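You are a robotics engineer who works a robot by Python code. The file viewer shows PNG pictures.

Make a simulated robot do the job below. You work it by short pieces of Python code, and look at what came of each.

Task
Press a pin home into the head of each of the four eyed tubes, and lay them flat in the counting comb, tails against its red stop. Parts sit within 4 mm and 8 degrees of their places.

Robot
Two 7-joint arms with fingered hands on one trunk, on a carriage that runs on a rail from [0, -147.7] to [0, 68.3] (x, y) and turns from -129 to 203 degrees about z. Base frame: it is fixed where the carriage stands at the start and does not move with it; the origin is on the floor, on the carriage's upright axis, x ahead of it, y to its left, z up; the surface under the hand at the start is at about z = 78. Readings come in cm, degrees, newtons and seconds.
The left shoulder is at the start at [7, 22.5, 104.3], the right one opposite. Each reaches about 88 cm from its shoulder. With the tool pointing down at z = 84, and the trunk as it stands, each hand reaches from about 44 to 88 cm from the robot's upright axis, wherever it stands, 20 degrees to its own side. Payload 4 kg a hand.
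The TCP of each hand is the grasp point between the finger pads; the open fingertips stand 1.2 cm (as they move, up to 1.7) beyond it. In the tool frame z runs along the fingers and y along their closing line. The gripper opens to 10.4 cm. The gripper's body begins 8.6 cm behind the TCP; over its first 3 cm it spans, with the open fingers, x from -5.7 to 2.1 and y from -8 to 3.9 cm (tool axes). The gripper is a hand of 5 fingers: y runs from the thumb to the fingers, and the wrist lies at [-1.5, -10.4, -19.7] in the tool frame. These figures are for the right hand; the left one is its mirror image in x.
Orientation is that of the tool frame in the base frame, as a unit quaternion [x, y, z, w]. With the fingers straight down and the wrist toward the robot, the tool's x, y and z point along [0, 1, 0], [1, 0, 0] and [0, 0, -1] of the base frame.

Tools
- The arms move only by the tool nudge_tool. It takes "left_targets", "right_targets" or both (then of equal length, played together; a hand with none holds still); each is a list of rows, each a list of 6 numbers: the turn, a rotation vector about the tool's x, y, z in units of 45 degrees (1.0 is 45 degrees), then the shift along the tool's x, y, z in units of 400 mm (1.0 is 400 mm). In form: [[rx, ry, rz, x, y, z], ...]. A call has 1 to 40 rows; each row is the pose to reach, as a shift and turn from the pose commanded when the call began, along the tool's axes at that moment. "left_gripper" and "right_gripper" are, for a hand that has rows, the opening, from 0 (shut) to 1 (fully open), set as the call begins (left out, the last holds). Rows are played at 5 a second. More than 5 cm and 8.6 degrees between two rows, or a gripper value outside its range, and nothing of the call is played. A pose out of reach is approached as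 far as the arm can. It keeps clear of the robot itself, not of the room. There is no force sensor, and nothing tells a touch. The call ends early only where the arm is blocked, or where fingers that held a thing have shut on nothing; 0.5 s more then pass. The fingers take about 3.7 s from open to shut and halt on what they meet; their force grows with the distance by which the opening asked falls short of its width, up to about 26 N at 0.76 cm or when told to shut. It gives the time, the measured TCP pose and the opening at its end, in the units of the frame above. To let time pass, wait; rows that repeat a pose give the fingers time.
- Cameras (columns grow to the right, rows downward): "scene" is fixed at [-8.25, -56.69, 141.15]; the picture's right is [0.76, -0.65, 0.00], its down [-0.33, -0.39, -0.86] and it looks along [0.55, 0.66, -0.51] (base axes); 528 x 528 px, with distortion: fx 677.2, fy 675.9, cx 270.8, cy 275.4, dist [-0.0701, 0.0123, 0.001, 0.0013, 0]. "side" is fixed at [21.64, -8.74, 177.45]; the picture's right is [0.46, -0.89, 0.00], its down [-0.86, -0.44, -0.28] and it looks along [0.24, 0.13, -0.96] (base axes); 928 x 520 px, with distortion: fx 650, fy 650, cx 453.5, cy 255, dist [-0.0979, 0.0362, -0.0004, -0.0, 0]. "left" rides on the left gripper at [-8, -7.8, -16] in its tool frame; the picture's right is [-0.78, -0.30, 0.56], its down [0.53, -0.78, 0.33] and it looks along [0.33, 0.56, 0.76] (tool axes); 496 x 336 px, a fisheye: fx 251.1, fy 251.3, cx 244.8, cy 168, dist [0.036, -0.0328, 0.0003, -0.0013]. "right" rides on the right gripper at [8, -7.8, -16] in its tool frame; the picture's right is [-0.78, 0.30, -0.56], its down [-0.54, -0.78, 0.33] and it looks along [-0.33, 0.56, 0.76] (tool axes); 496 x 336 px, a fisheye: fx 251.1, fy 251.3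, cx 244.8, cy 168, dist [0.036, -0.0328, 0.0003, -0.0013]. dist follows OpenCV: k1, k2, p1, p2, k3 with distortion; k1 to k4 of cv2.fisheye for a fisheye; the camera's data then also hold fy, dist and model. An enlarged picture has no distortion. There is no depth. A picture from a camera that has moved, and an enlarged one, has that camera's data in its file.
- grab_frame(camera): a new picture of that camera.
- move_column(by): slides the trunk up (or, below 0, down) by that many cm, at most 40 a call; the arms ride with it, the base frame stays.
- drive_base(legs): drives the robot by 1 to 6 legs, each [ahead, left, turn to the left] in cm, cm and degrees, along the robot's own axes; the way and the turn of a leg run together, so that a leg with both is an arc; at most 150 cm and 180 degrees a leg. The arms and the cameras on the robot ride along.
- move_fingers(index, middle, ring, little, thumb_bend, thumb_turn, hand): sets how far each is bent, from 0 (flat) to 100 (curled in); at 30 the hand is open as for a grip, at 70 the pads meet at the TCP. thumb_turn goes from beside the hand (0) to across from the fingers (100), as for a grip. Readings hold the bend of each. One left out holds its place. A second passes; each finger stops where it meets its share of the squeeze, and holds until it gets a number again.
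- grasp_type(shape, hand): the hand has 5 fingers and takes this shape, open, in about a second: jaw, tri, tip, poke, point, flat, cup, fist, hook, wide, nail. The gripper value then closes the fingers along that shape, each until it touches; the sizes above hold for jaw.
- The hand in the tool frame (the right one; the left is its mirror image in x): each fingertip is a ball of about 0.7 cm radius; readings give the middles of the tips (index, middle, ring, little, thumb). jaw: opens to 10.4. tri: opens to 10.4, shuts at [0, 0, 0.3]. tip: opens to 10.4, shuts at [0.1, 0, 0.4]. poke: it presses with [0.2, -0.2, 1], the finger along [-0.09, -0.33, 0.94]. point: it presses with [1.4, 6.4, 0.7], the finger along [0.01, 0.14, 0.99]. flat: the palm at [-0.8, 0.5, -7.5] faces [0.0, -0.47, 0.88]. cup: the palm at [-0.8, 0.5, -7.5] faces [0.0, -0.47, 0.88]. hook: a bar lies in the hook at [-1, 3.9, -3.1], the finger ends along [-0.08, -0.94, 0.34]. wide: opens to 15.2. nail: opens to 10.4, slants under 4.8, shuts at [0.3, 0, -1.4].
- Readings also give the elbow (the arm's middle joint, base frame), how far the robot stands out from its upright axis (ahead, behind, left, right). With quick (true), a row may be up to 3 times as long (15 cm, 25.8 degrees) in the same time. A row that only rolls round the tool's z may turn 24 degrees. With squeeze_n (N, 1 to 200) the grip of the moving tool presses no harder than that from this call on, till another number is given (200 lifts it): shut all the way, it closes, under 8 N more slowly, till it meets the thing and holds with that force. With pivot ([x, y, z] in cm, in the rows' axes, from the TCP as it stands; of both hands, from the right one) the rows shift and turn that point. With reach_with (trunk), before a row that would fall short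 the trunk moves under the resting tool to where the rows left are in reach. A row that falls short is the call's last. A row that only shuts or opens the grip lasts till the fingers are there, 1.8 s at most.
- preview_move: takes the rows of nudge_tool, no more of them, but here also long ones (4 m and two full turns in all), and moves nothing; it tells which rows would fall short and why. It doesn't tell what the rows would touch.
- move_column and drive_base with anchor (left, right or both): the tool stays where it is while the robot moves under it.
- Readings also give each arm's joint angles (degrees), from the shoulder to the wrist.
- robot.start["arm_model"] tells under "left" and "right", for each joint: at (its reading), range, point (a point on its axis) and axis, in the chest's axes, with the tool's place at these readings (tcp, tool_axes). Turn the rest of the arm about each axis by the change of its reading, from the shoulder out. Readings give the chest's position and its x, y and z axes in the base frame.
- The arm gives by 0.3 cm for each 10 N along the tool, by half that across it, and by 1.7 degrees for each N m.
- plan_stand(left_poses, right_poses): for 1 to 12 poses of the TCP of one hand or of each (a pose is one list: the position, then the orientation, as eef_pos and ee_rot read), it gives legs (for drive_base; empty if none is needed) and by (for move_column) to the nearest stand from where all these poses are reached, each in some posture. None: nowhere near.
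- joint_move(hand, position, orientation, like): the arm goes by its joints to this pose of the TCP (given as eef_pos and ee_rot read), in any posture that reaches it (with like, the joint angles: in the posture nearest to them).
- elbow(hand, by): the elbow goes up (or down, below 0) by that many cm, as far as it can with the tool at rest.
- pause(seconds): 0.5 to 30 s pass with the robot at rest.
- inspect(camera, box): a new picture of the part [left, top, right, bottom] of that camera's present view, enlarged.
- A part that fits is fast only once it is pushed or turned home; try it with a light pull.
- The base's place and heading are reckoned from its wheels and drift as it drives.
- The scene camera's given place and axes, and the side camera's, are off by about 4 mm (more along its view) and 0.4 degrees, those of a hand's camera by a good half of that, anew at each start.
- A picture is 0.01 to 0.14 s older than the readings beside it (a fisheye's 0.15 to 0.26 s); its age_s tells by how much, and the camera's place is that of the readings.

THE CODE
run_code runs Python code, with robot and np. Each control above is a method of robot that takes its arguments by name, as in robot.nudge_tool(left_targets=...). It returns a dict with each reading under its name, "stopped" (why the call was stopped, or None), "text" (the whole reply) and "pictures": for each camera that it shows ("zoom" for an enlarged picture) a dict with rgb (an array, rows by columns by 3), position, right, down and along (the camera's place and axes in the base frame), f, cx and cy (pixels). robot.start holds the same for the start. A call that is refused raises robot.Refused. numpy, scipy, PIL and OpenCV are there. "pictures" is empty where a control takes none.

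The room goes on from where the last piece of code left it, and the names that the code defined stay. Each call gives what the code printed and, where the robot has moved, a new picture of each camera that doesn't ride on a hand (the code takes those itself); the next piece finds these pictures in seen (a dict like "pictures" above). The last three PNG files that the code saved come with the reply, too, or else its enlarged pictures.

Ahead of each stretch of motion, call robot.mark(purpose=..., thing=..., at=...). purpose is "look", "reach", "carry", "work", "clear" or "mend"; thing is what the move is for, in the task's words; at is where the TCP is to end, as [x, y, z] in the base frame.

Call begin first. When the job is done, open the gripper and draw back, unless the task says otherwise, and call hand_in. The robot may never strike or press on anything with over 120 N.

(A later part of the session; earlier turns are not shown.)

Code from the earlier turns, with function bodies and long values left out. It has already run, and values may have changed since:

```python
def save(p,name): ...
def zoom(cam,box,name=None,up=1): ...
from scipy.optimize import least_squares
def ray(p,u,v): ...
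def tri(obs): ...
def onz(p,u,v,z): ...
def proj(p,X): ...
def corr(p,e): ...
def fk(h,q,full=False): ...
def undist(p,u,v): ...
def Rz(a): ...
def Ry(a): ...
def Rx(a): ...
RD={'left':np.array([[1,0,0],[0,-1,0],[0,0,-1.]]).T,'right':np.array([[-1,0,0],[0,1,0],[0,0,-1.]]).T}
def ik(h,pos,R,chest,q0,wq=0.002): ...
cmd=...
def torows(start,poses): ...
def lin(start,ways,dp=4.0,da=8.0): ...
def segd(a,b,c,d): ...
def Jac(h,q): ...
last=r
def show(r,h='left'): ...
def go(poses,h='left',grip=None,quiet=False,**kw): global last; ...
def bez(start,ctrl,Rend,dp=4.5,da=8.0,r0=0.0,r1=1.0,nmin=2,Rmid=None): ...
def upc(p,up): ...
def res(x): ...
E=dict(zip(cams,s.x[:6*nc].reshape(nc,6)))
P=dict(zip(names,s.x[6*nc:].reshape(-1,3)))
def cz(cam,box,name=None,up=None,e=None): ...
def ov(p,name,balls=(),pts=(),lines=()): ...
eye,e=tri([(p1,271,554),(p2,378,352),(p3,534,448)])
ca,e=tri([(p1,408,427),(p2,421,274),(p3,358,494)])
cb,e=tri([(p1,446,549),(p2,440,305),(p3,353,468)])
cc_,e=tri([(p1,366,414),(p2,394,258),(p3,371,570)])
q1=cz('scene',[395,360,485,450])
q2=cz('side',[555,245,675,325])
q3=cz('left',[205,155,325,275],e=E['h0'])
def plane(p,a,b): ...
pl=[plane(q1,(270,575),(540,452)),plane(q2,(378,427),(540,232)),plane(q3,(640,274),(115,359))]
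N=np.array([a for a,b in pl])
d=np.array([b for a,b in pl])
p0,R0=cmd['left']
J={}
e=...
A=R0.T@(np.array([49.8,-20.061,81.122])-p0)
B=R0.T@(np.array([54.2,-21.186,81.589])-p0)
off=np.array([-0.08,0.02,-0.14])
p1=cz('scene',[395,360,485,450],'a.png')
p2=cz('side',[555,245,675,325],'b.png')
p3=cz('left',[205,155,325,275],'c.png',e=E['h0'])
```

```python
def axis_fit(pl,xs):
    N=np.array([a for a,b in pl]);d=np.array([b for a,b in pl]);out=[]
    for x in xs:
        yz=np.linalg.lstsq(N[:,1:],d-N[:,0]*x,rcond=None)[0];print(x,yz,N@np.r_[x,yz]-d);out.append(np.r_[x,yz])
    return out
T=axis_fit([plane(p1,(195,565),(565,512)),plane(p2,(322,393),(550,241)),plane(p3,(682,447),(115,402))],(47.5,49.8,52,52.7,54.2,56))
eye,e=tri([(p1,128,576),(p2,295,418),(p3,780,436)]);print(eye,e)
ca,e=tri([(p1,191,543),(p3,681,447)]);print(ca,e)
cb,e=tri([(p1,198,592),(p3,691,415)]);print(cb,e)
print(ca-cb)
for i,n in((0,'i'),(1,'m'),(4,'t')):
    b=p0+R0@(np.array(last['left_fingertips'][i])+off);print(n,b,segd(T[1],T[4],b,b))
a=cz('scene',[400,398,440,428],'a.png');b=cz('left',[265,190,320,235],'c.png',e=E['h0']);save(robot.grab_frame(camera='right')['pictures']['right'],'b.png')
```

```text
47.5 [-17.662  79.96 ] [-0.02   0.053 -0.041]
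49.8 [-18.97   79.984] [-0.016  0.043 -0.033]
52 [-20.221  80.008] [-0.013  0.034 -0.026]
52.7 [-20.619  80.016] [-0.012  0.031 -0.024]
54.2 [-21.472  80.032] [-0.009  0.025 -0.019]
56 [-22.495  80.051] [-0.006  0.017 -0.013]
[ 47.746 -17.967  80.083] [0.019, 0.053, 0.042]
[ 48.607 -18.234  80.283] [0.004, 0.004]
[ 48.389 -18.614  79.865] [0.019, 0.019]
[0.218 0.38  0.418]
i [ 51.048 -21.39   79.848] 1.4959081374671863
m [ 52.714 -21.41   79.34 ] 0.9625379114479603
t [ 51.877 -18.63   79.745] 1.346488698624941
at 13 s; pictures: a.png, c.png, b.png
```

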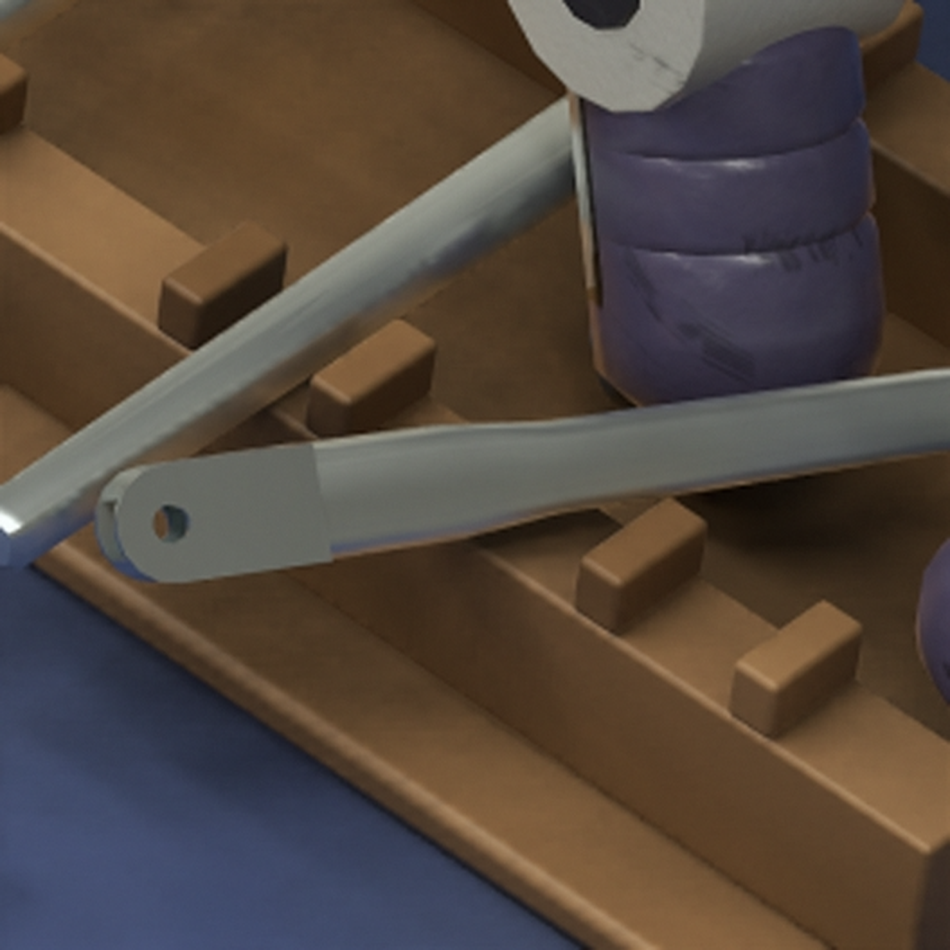

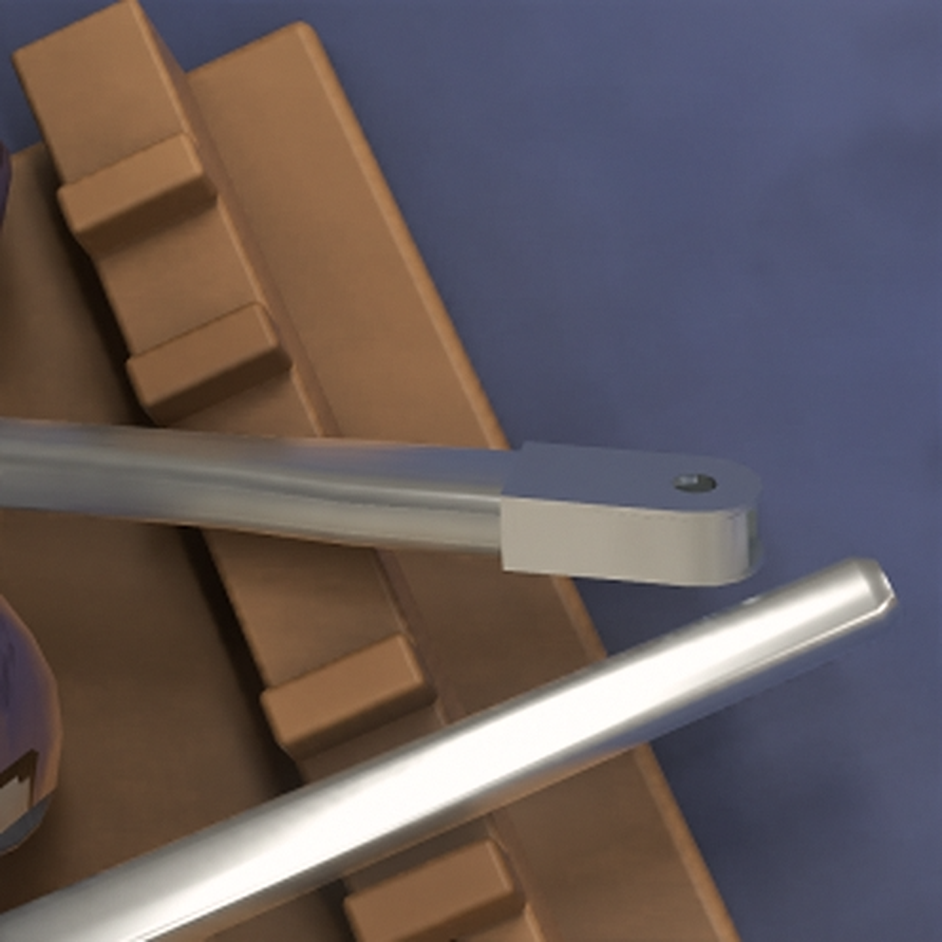

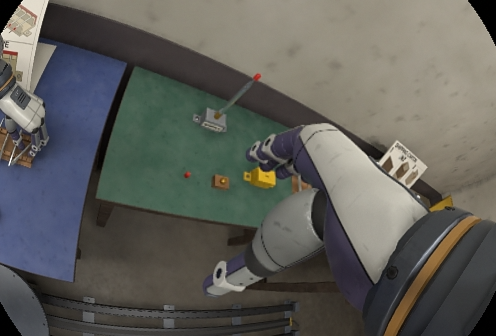

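```python
for n,o in [('near back top',[(p1,501,693),(p2,487,411),(p3,430,222)]),('near front top',[(p1,466,718),(p2,471,444),(p3,492,193)])]:
    print(n,*tri(o))
print('far front top',onz(p3,144,354,79.52),onz(p2,545,279,79.52))
def Rgrip(yaw,th): return Rz(yaw)@Ry(th)@RD['left']
def tcp_for(center,R):
    # ball-centre mean of thumb and fingers at contact, in the commanded tool frame
    return np.array(center,float)-R@(np.array([-0.02,0.0,0.33])+off)
R1=Rgrip(-29.6,5)
tgt=tcp_for([52.29,-20.42,79.55],R1);print(tgt)
a=p0+[0,0,-0.24]
path=[(a,R0)]+bez((a,R0),[tgt],R1,da=6)
for p,R in path: print([ (p+R@(np.array(last['left_fingertips'][i])+off)).round(2) for i in(0,1,4)])
robot.mark(purpose='mend',thing='rightmost eyed tube',at=list(map(float,tgt)))
r=go(path)
p1=cz('scene',[395,360,485,450],'a.png');p2=cz('side',[555,245,675,325],'b.png');p3=cz('left',[205,155,325,275],'c.png',e=E['h0'])
```

```text
near back top [ 50.124 -21.985  79.54 ] [0.011, 0.03, 0.036]
near front top [ 49.321 -21.98   79.569] [0.086, 0.084, 0.028]
far front top [ 53.678 -22.036  79.52 ] [ 53.779 -21.961  79.52 ]
[ 52.401 -20.46   79.731]
[array([ 51.05, -21.39,  79.61]), array([ 52.71, -21.41,  79.1 ]), array([ 51.88, -18.63,  79.5 ])]
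[array([ 51.02, -21.38,  79.61]), array([ 52.69, -21.47,  79.13]), array([ 51.98, -18.66,  79.51])]
[array([ 50.99, -21.35,  79.62]), array([ 52.66, -21.57,  79.17]), array([ 52.14, -18.71,  79.52])]
[array([ 50.95, -21.3 ,  79.62]), array([ 52.6 , -21.68,  79.22]), array([ 52.34, -18.78,  79.54])]
[array([ 50.93, -21.25,  79.62]), array([ 52.55, -21.79,  79.27]), array([ 52.56, -18.87,  79.57])]
[array([ 50.91, -21.19,  79.61]), array([ 52.49, -21.87,  79.31]), array([ 52.75, -18.97,  79.59])]
[array([ 50.91, -21.13,  79.61]), array([ 52.44, -21.94,  79.35]), array([ 52.91, -19.06,  79.62])]
[array([ 50.92, -21.1 ,  79.61]), array([ 52.41, -21.97,  79.36]), array([ 53.01, -19.11,  79.63])]
t 15.4 stopped None pos [52.38, -20.58, 79.59] cmd [ 52.401 -20.46   79.731] drot [-0.02 -0.02  0.14]
  w 1.36 tips [[-0.88, 1.27, 0.35], [0.94, 1.34, 0.4], [-0.06, -1.4, 0.24]] q [56.7, 11.7, -60.8, 60.4, 86.5, -75.9, -62.4] elbow [42.84, 14.19, 100.3] chest [0.0, -0.03, 118.04]
at 15 s; pictures: scene, side, a.png, b.png, c.png
```

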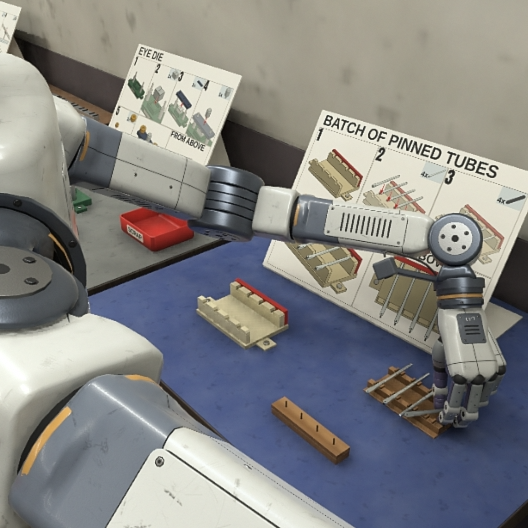

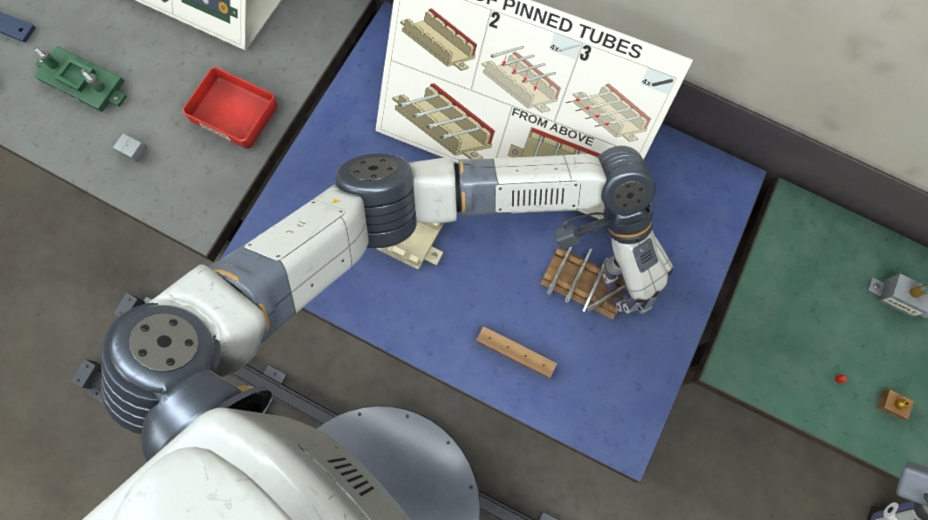

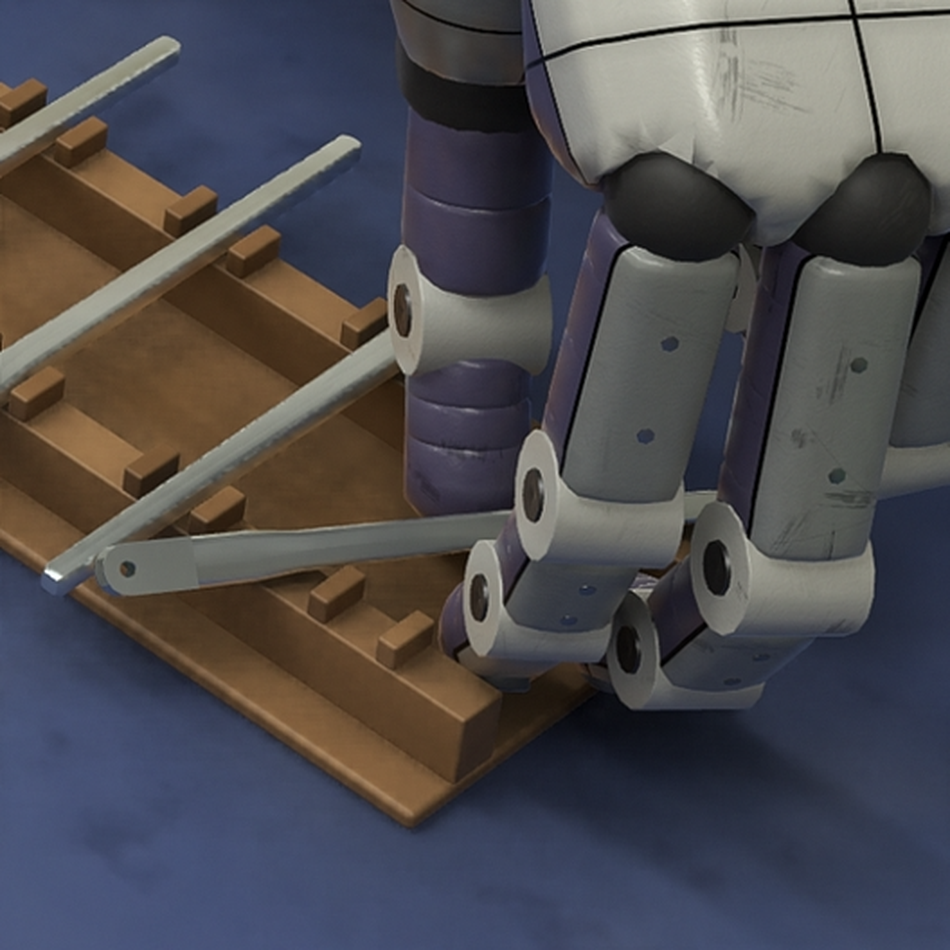

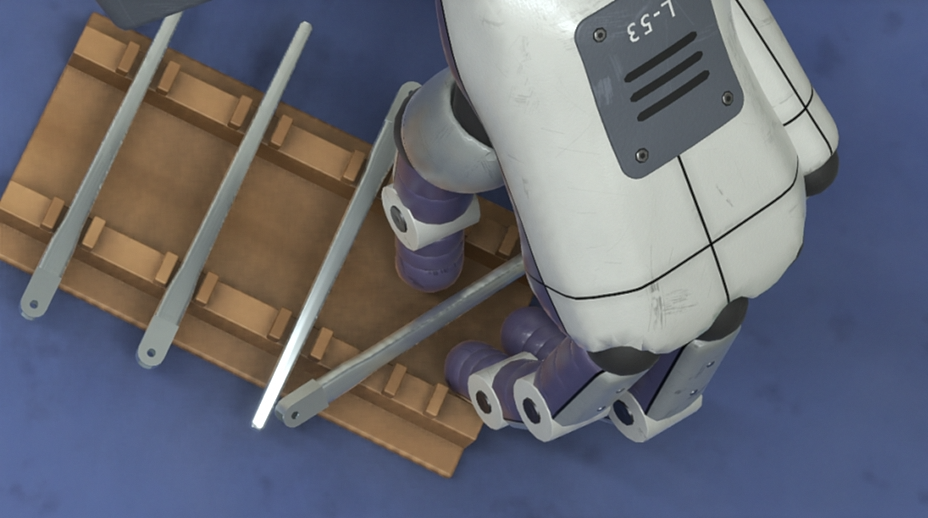

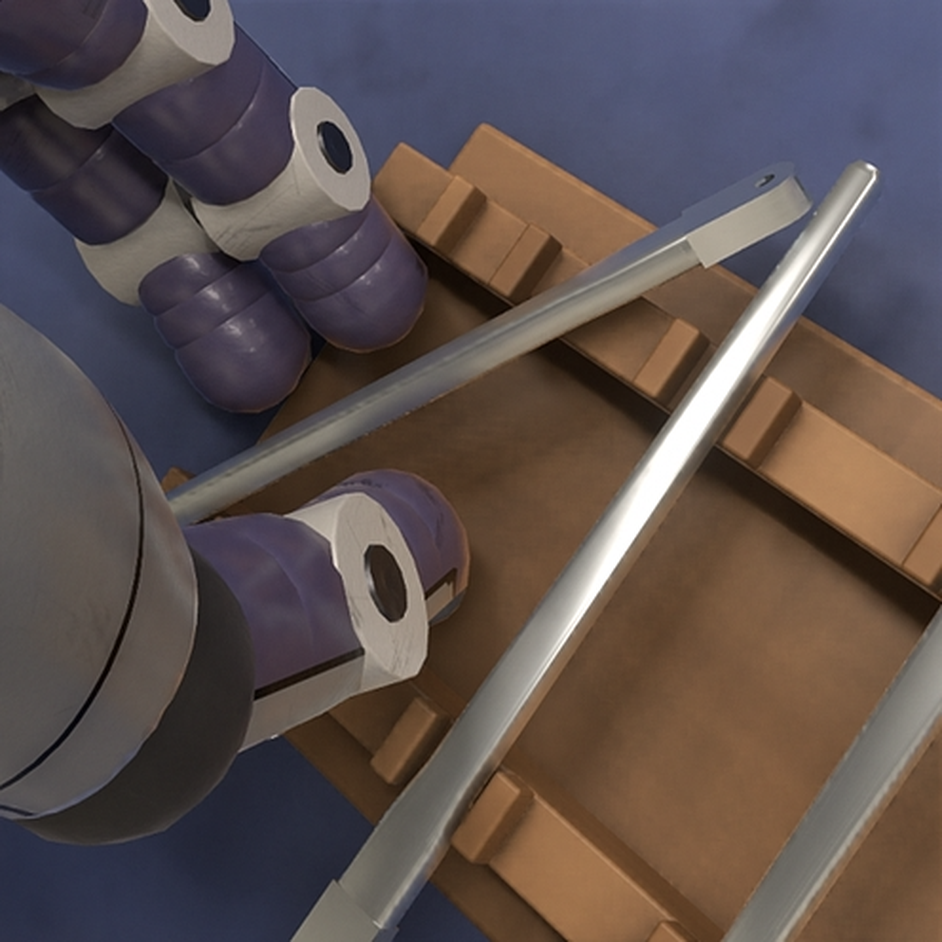

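```python
def pnp(views,prior=(.25,.25,.25,.3,.3,.3)):
    # views: (picture, X, u, v); returns an extra correction for pictures of this hand pose
    def f(e):
        return np.concatenate([e/np.array(prior)]+[(proj(corr(p,e),X)-[u,v])/p['f']*1500/1.5 for p,X,u,v in views])
    s=least_squares(f,np.zeros(6));print('pnp',s.x,'res',np.abs(s.fun[6:]).max().round(2));return s.x
T=axis_fit([plane(p1,(195,559),(500,528)),plane(p2,(321,391),(520,266))],(47.5,49.8,52.3,54.2,56))
T=axis_fit([plane(p1,(195,559),(500,528)),plane(p2,(321,391),(520,266)),plane(p3,(690,239),(185,505))],(47.5,49.8,52.3,54.2,56))
print(tri([(p1,127,568),(p2,296,415),(p3,764,181)]))
p0,R0=cmd['left']
for n,o in [('iDIP',[(p1,477,596),(p2,483,401)]),('iPIP',[(p1,532,495),(p2,530,409)]),('tIP',[(p1,401,310),(p2,397,218)])]:
    X,e=tri(o);print(n,X,e,R0.T@(X-p0))
a=cz('scene',[400,398,440,428],'a.png');b=cz('left',[250,170,315,215],'c.png',e=E['h0']);c=cz('side',[585,270,635,305],'b.png')
```

```text
47.5 [-17.5    79.972] [0. 0.]
49.8 [-18.895  79.932] [0. 0.]
52.3 [-20.411  79.889] [0. 0.]
54.2 [-21.564  79.856] [0. 0.]
56 [-22.655  79.825] [0. 0.]
47.5 [-17.523  80.003] [-0.009  0.018 -0.013]
49.8 [-18.918  79.964] [-0.009  0.018 -0.013]
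52.3 [-20.435  79.922] [-0.009  0.019 -0.013]
54.2 [-21.588  79.89 ] [-0.01   0.019 -0.014]
56 [-22.681  79.859] [-0.01   0.019 -0.014]
(array([ 47.82 , -17.891,  80.096]), [0.003, 0.028, 0.027])
iDIP [ 49.891 -21.596  81.015] [0.015, 0.015] [-1.727  2.227 -1.138]
iPIP [ 49.52  -22.317  83.378] [0.008, 0.008] [-1.9    3.037 -3.496]
tIP [ 52.883 -17.98   81.553] [0.006, 0.006] [-0.961 -2.395 -1.745]
at 15 s; pictures: a.png, c.png, b.png
```

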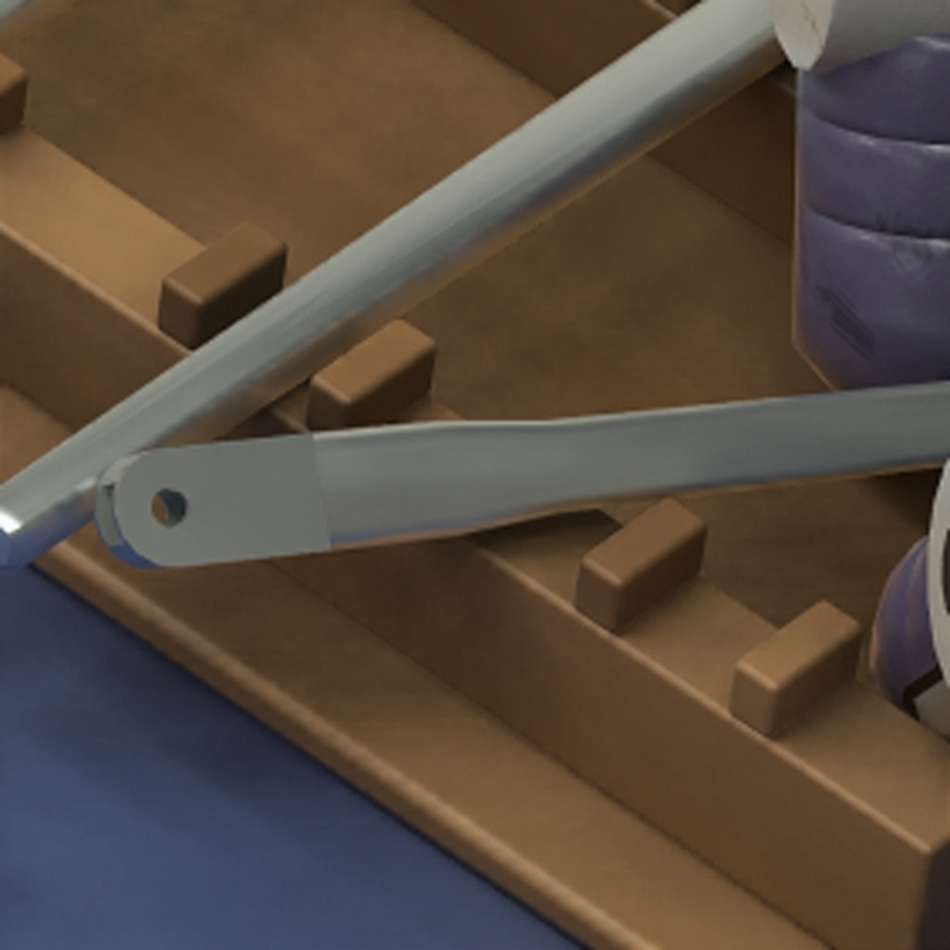

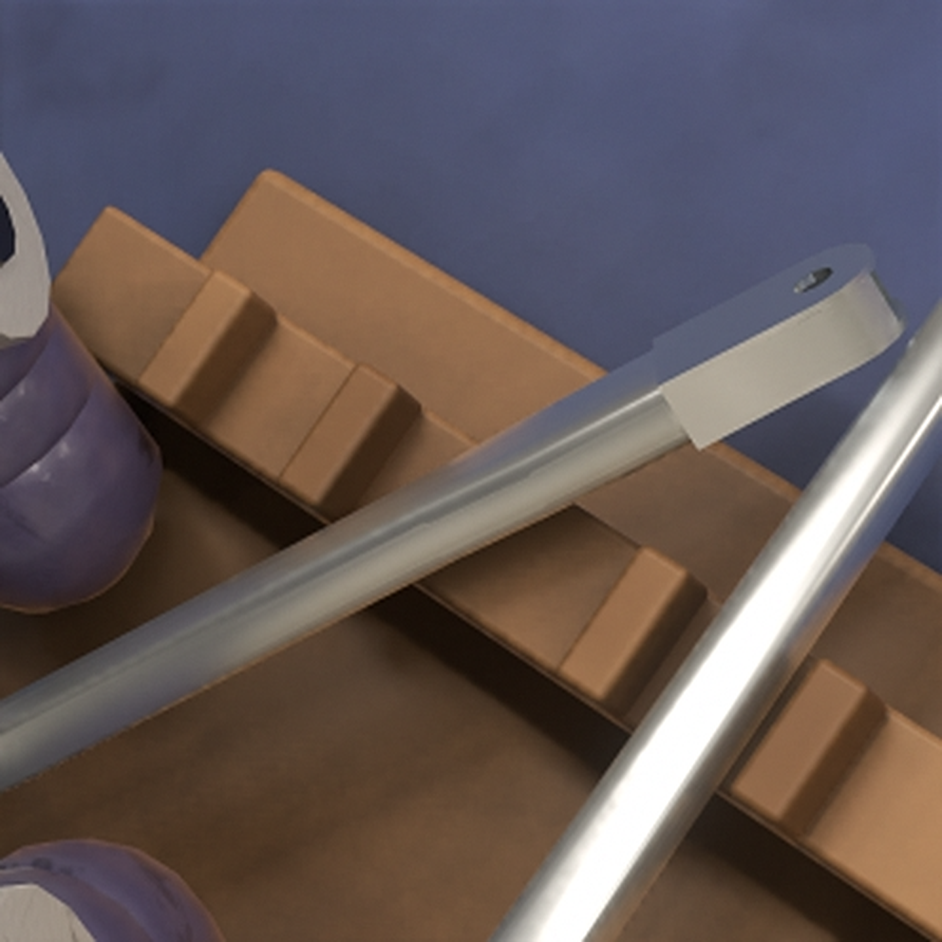

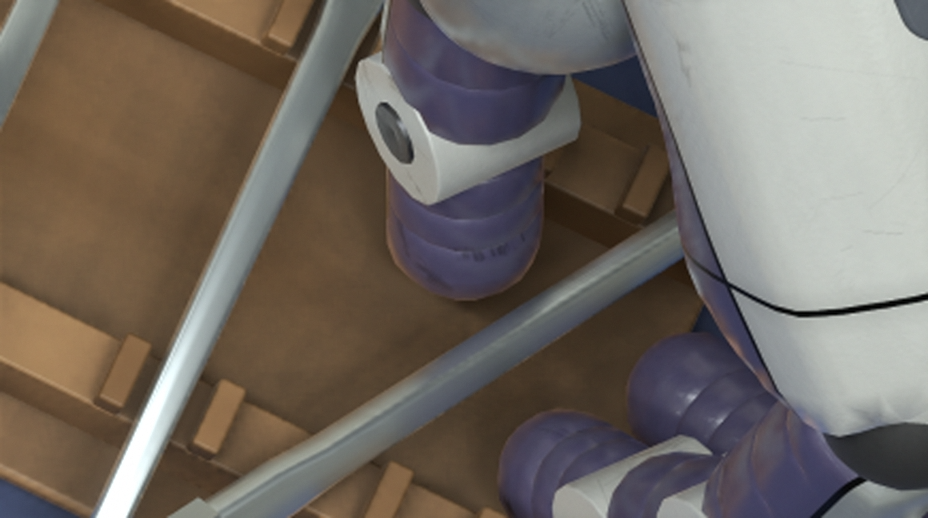

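```python
off=np.array([-0.05,0.06,-0.16])
R2=Rz(-31.2)@Rx(18)@Ry(5)@RD['left']
tgt=tcp_for([52.33,-20.44,79.9],R2);print(tgt)
robot.mark(purpose='mend',thing='rightmost eyed tube',at=list(map(float,tgt)))
r=go(bez(cmd['left'],[tgt],R2,da=6))
r=go([tuple(cmd['left'])],grip=0.0,squeeze_n=5)
print(r['left_bend'])
p1=cz('scene',[395,360,485,450],'a.png');p2=cz('side',[555,245,675,325],'b.png');p3=cz('left',[205,155,325,275],'c.png',e=E['h0'])
```

```text
[ 52.406 -20.478  80.074]
t 16.7 stopped None pos [52.42, -20.49, 79.93] cmd [ 52.406 -20.478  80.074] drot [-0.32 -0.26  0.28]
  w 1.36 tips [[-0.88, 1.27, 0.35], [0.94, 1.34, 0.4], [0.01, -1.33, 0.29]] q [62.6, 6.8, -69.5, 59.9, 76.0, -81.4, -52.0] elbow [43.62, 10.41, 102.74] chest [-0.01, -0.02, 118.04]
t 18.0 stopped None pos [52.47, -20.48, 79.92] cmd [ 52.406 -20.478  80.074] drot [-0.32 -0.26  0.28]
  w 0.09 tips [[-0.9, 0.35, 0.41], [0.84, 0.47, 0.3], [-0.01, -0.51, 0.11]] q [62.6, 6.8, -69.4, 59.9, 76.1, -81.3, -52.2] elbow [43.59, 10.38, 102.96] chest [0.0, -0.03, 118.04]
[70.0, 71.0, 98.0, 99.0, 72.0, 100.0]
at 18 s; pictures: scene, side, a.png, b.png, c.png
```

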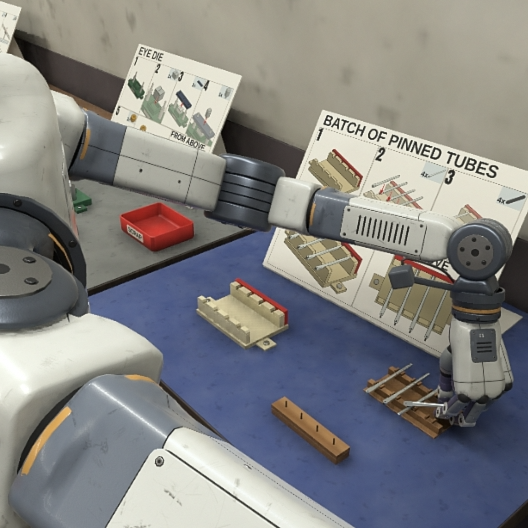

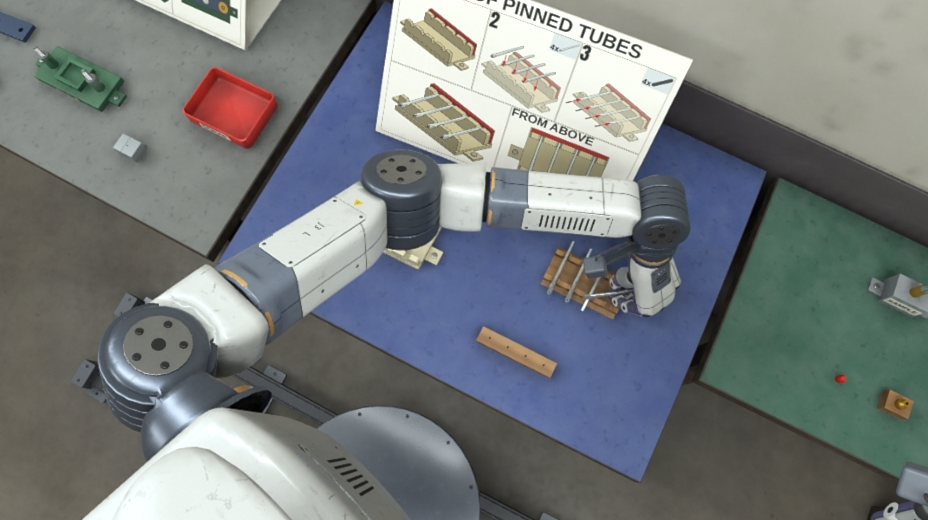

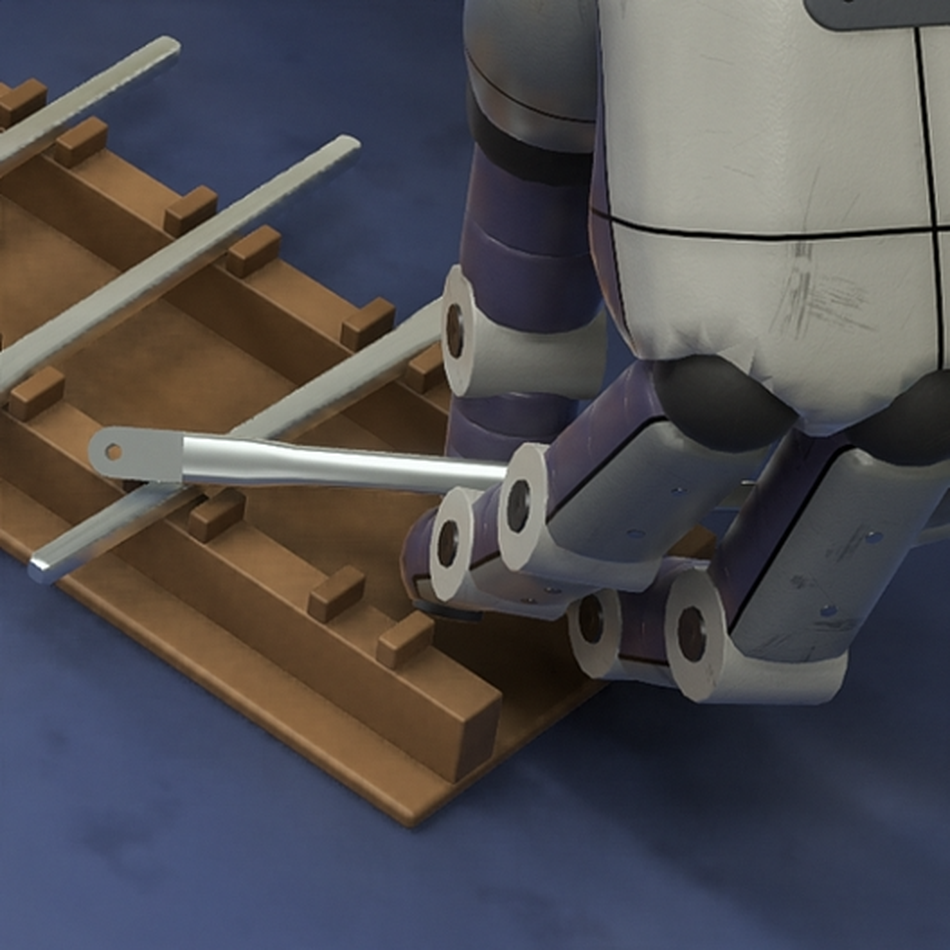

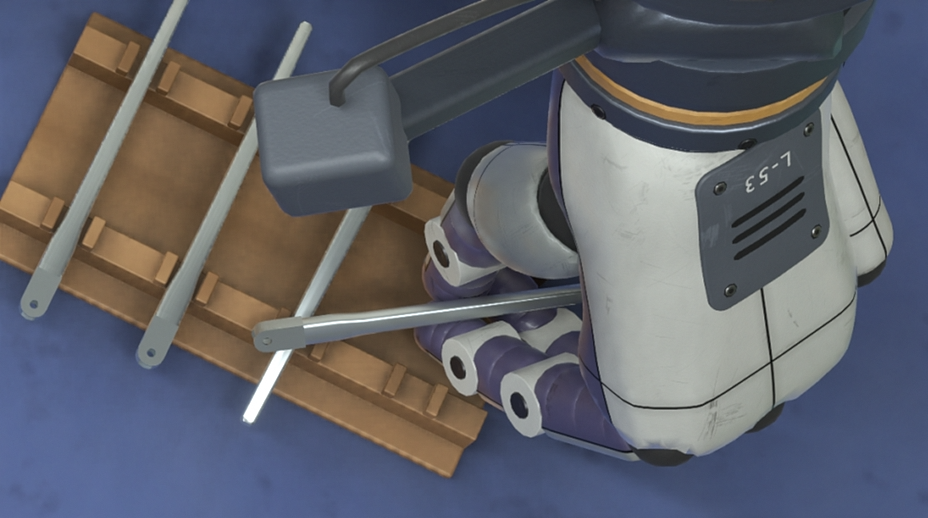

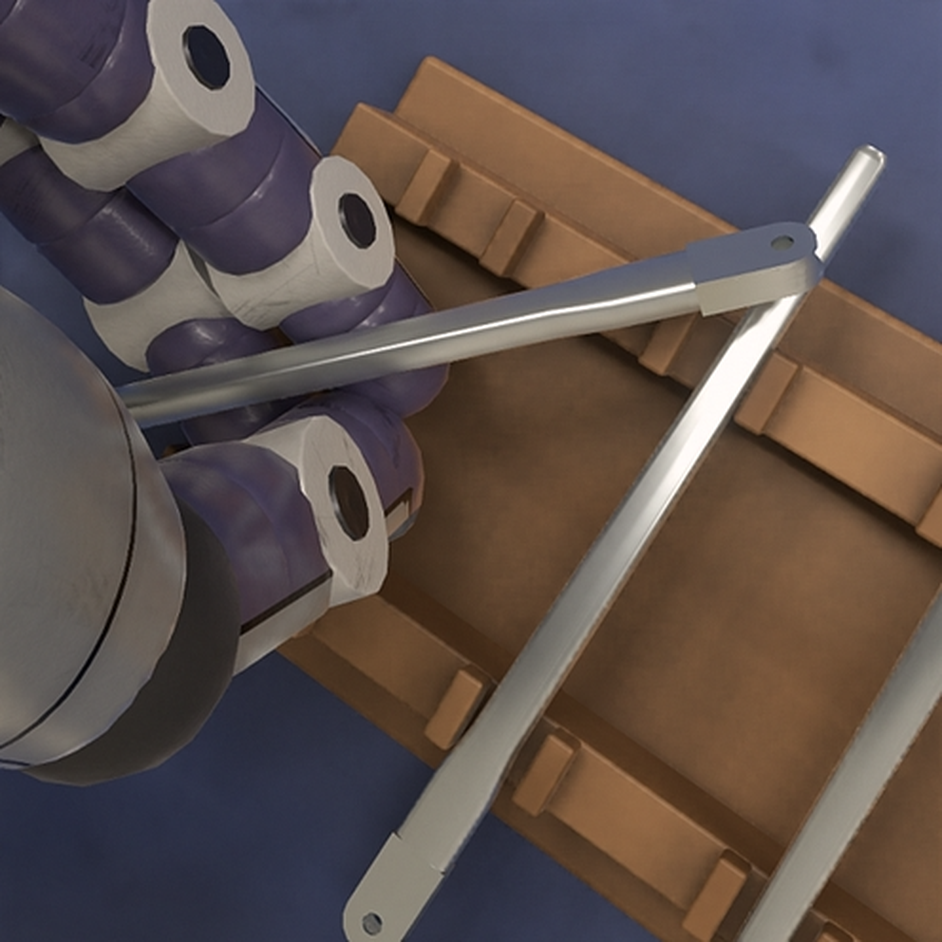

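```python
p0,R0=cmd['left']
T=axis_fit([plane(p1,(185,459),(500,478)),plane(p2,(304,332),(575,297)),plane(p3,(695,279),(135,402))],(48.5,49.8,52.3,54.2))
eye,e=tri([(p1,114,452),(p2,266,341),(p3,783,243)]);print(eye,e,R0.T@(eye-p0))
d=(T[3]-T[0]);d/=np.linalg.norm(d);print('dir',d,'tool dir',R0.T@d,'tail',eye+9.27*d)
J={}
for n,o in [('iDIP',[(p1,447,543),(p2,457,367),(p3,358,219)]),('iPIP',[(p1,518,505),(p2,519,405),(p3,208,56)]),('tIP',[(p1,454,330),(p2,440,253),(p3,352,502)])]:
    X,e=tri(o);J[n]=R0.T@(X-p0);print(n,X,e,J[n])
A=R0.T@(T[0]-p0);B=R0.T@(T[3]-p0)
for x in(-0.95,-0.05,0.8): print(x,A+(B-A)*(x-A[0])/(B[0]-A[0]))
tp=[np.array(last['left_fingertips'][i])+off for i in(0,1,4)]
def segd(a,b,c,d):
    t=np.linspace(0,1,200)[:,None];A=a+(b-a)*t;B=c+(d-c)*t
    return np.linalg.norm(A[:,None]-B[None],axis=2).min()
o,dd=ray(p1,590,620);nx=R0[:,0];X=o+dd*((p0-o)@nx-0.05)/(dd@nx);J['mDIP']=R0.T@(X-p0);print(J['mDIP'])
print('thumb',segd(A,B,tp[2],J['tIP']+[0.9,0,0]),'index',segd(A,B,tp[0],J['iDIP']+[0.85,0,0]),'middle',segd(A,B,tp[1],J['mDIP']+[0.85,0,0]))
a=cz('scene',[425,390,475,430],'a.png');b=cz('left',[215,180,275,235],'c.png',e=E['h0']);c=cz('right',[0,120,50,175],'b.png')
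```

```text
48.5 [-16.582  80.91 ] [-0.152  0.502 -0.308]
49.8 [-18.149  80.986] [-0.093  0.308 -0.189]
52.3 [-21.163  81.131] [ 0.02  -0.066  0.04 ]
54.2 [-23.453  81.241] [ 0.106 -0.35   0.214]
[ 48.655 -16.859  80.97 ] [0.107, 0.461, 0.392] [-5.107 -1.374 -0.051]
dir [ 0.638 -0.769  0.037] tool dir [ 0.929  0.3   -0.218] tail [ 54.57  -23.989  81.314]
iDIP [ 50.319 -20.792  81.099] [0.032, 0.071, 0.066] [-1.738  0.967 -1.245]
iPIP [ 49.524 -22.14   83.128] [0.027, 0.065, 0.048] [-1.93   1.828 -3.651]
tIP [ 52.342 -19.147  82.299] [0.022, 0.016, 0.037] [-0.896 -1.739 -1.703]
-0.95 [-0.95  -0.076 -0.961]
-0.05 [-0.05   0.215 -1.173]
0.8 [ 0.8    0.489 -1.373]
[-0.05   1.98  -0.854]
thumb 1.1299701566187415 index 0.8488376250903378 middle 1.2705635191608096
at 18 s; pictures: a.png, c.png, b.png
```

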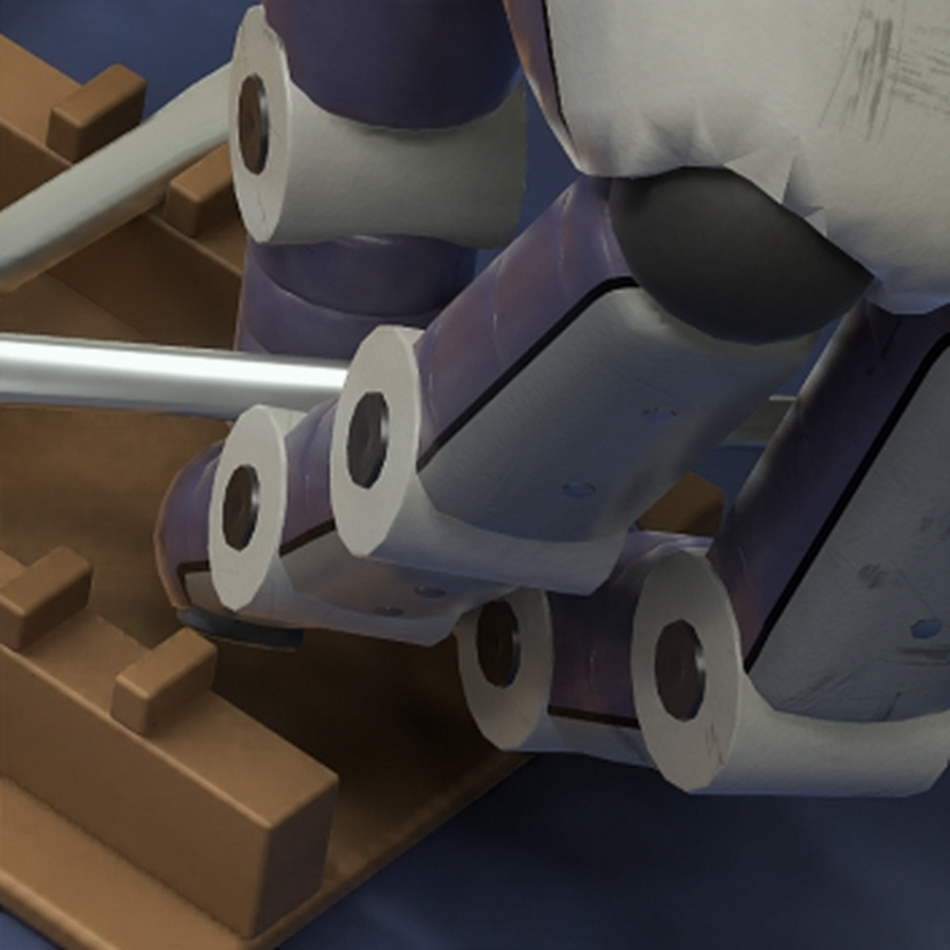

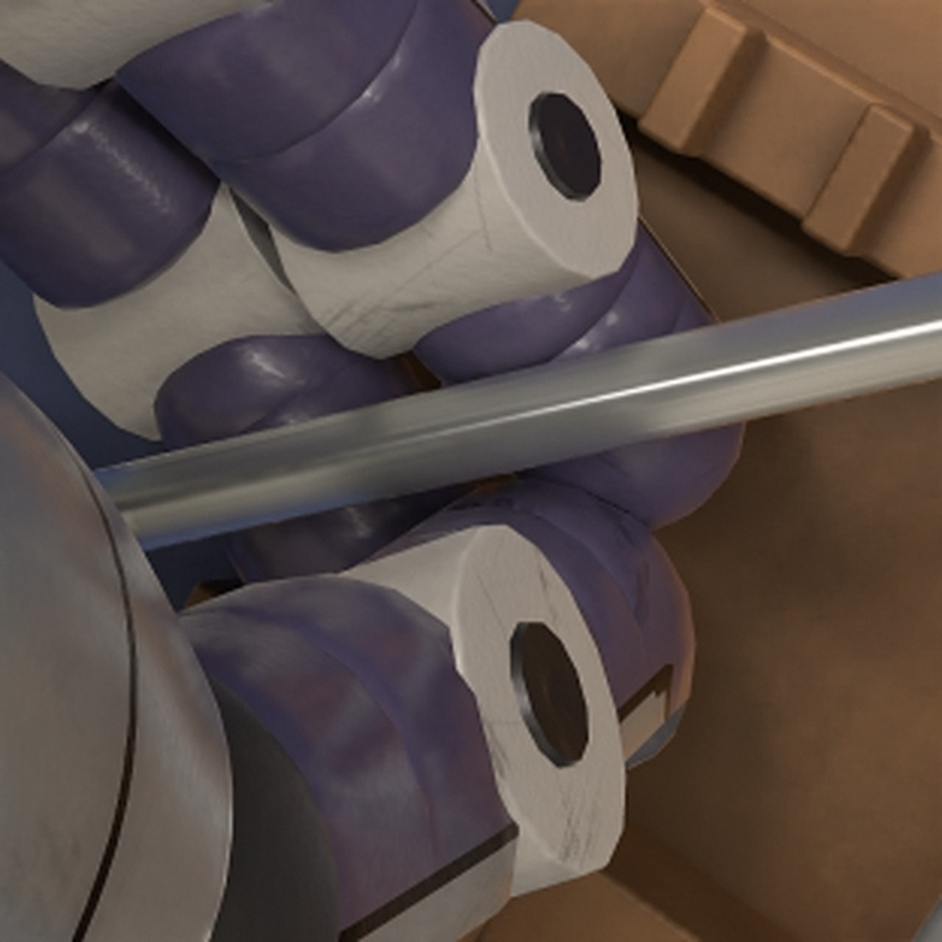

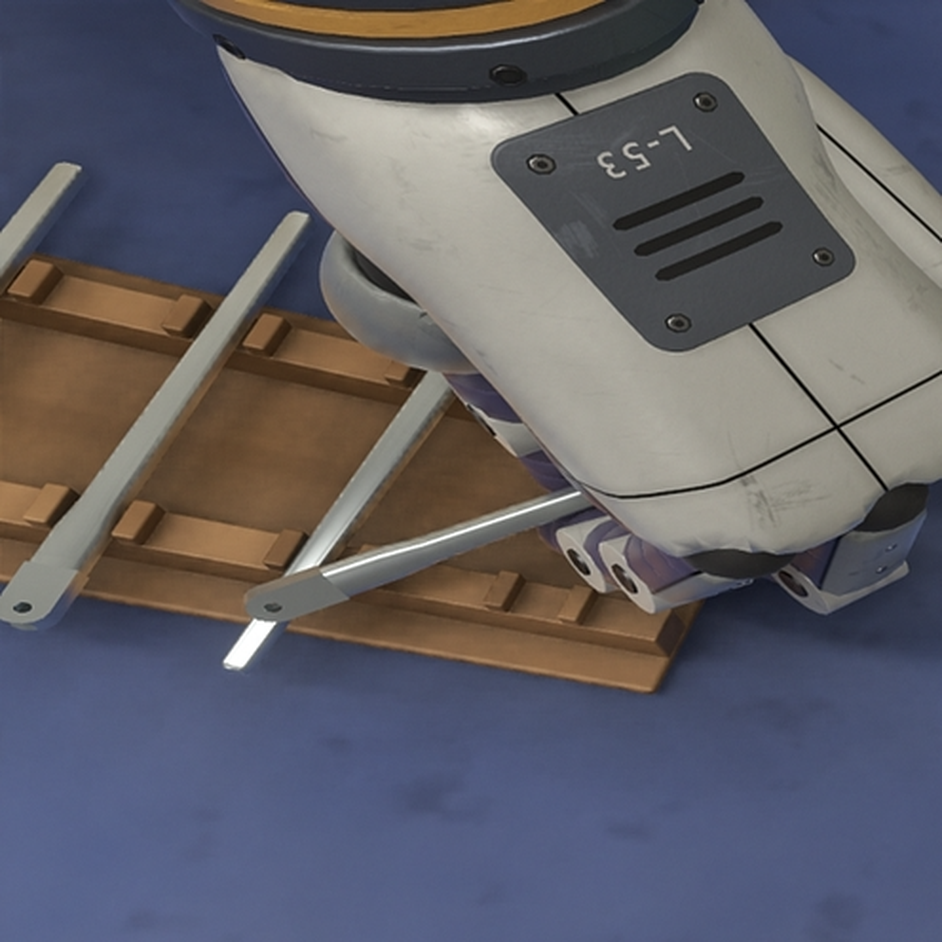

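```python
import time
time.sleep(1.0)
p1=cz('scene',[395,360,485,450],'a.png');p2=cz('side',[555,245,675,325],'b.png');p3=cz('left',[205,155,325,275],'c.png',e=E['h0'])
```

```text
at 18 s; pictures: a.png, b.png, c.png
```

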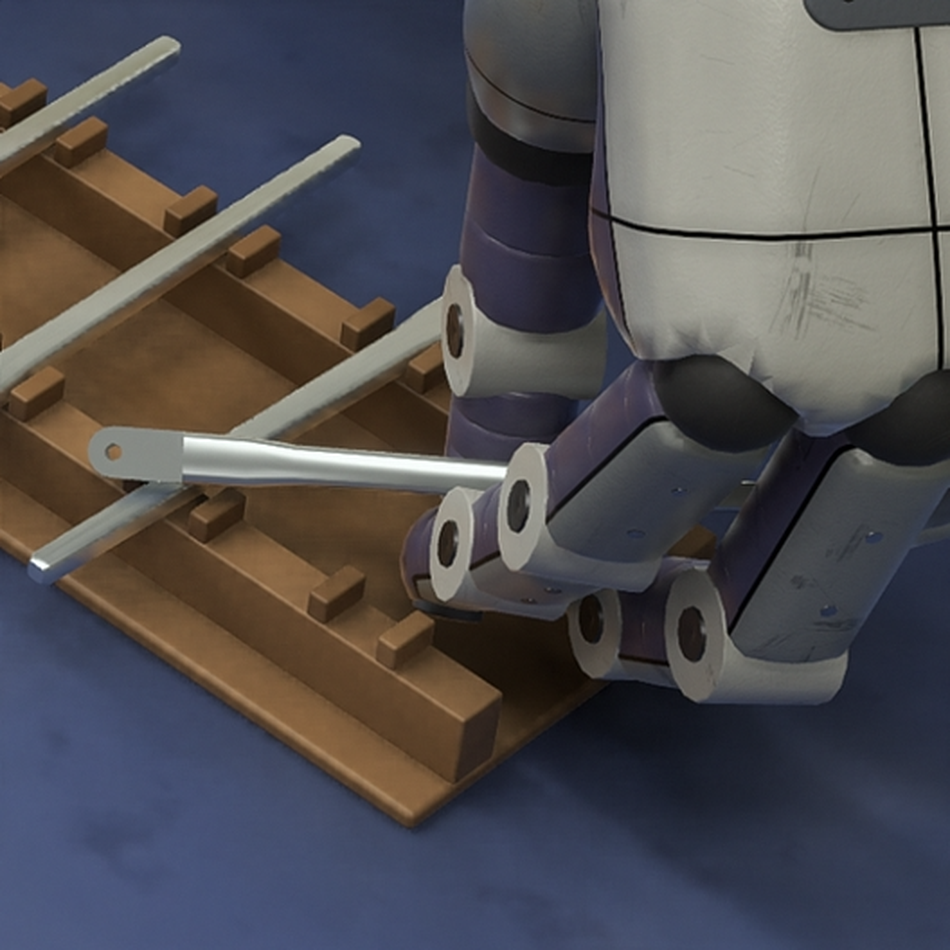

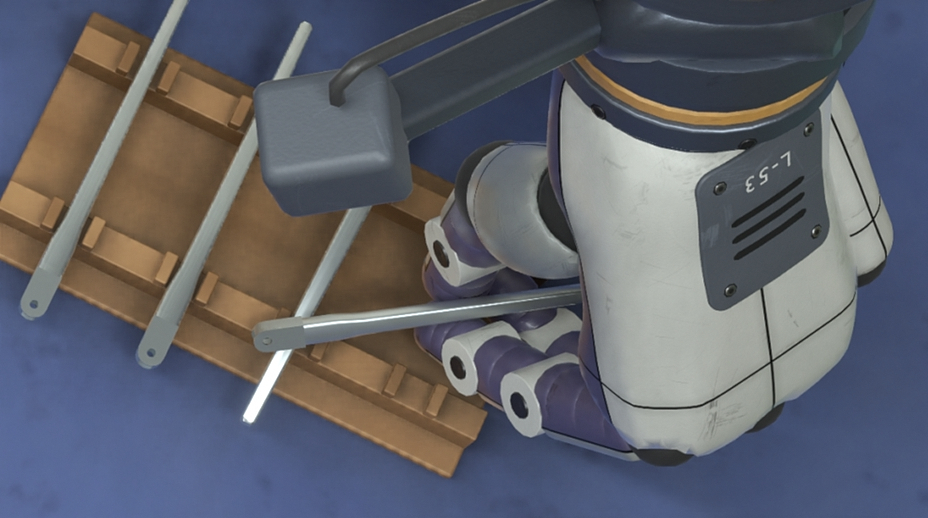

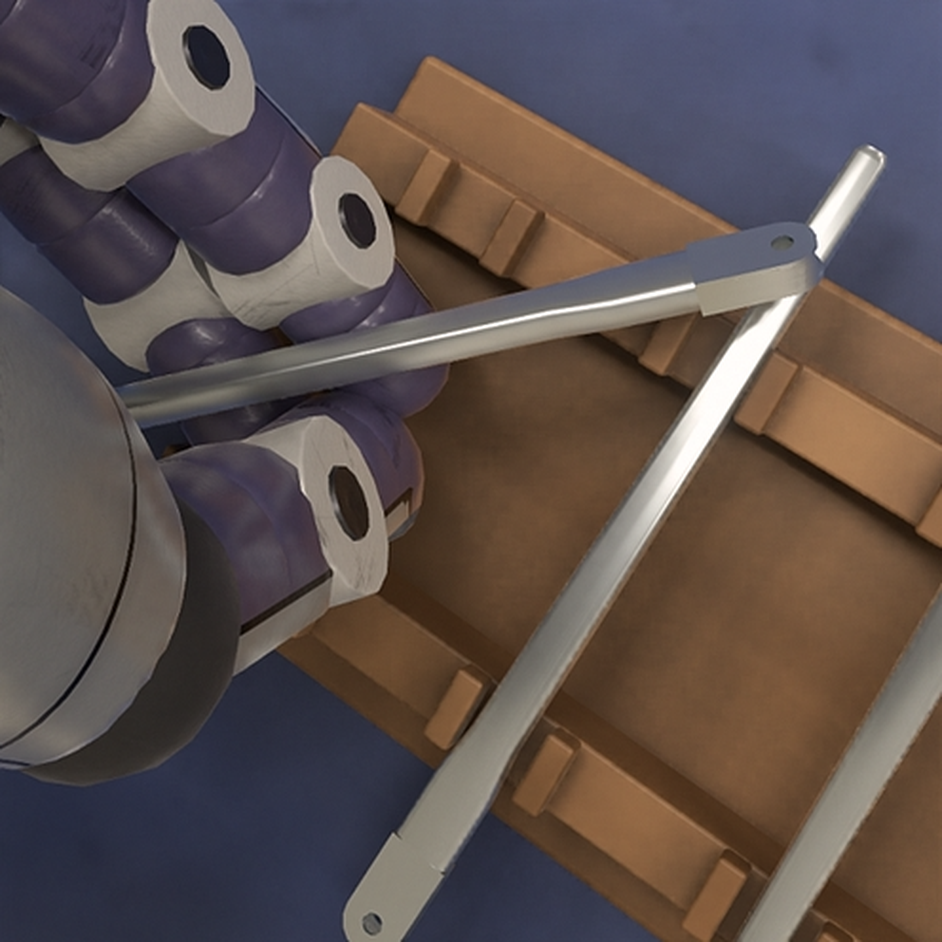

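```python
p4=cz('right',[0,120,50,175])
O={'sc':(p1,114,452),'si':(p2,266,341),'l':(p3,783,243),'r':(p4,273,607)}
import itertools
for a,b in itertools.combinations(O,2): print(a,b,*tri([O[a],O[b]]))
print('tail3',*tri([(p1,39,565),(p2,249,419),(p3,873,151)]))
print([p['age_s'] for p in(p1,p2,p3,p4)])
T=axis_fit([plane(p1,(185,459),(500,478)),plane(p2,(304,332),(575,297))],(48.5,49.8,52.3,54.2))
print(proj(p4,P['rackeye2']))
ov(p3,'a.png',lines=[(T[0],T[3])])
```

```text
sc si [ 49.108 -16.538  80.34 ] [0.018, 0.018]
sc l [ 48.411 -17.126  81.149] [0.064, 0.064]
sc r [ 48.318 -17.356  81.214] [0.212, 0.212]
si l [ 48.342 -16.586  83.256] [0.303, 0.303]
si r [ 49.247 -16.627  79.002] [0.217, 0.217]
l r [ 48.514 -17.279  80.565] [0.054, 0.054]
tail3 [ 47.283 -17.001  79.847] [0.045, 0.038, 0.053]
[0.025, 0.04, 0.234, 0.246]
48.5 [-15.362  79.954] [-0.  0.]
49.8 [-17.401  80.4  ] [-0. -0.]
52.3 [-21.323  81.257] [-0.  0.]
54.2 [-24.303  81.908] [-0. -0.]
[ 16.141 617.303]
at 18 s; pictures: a.png
```

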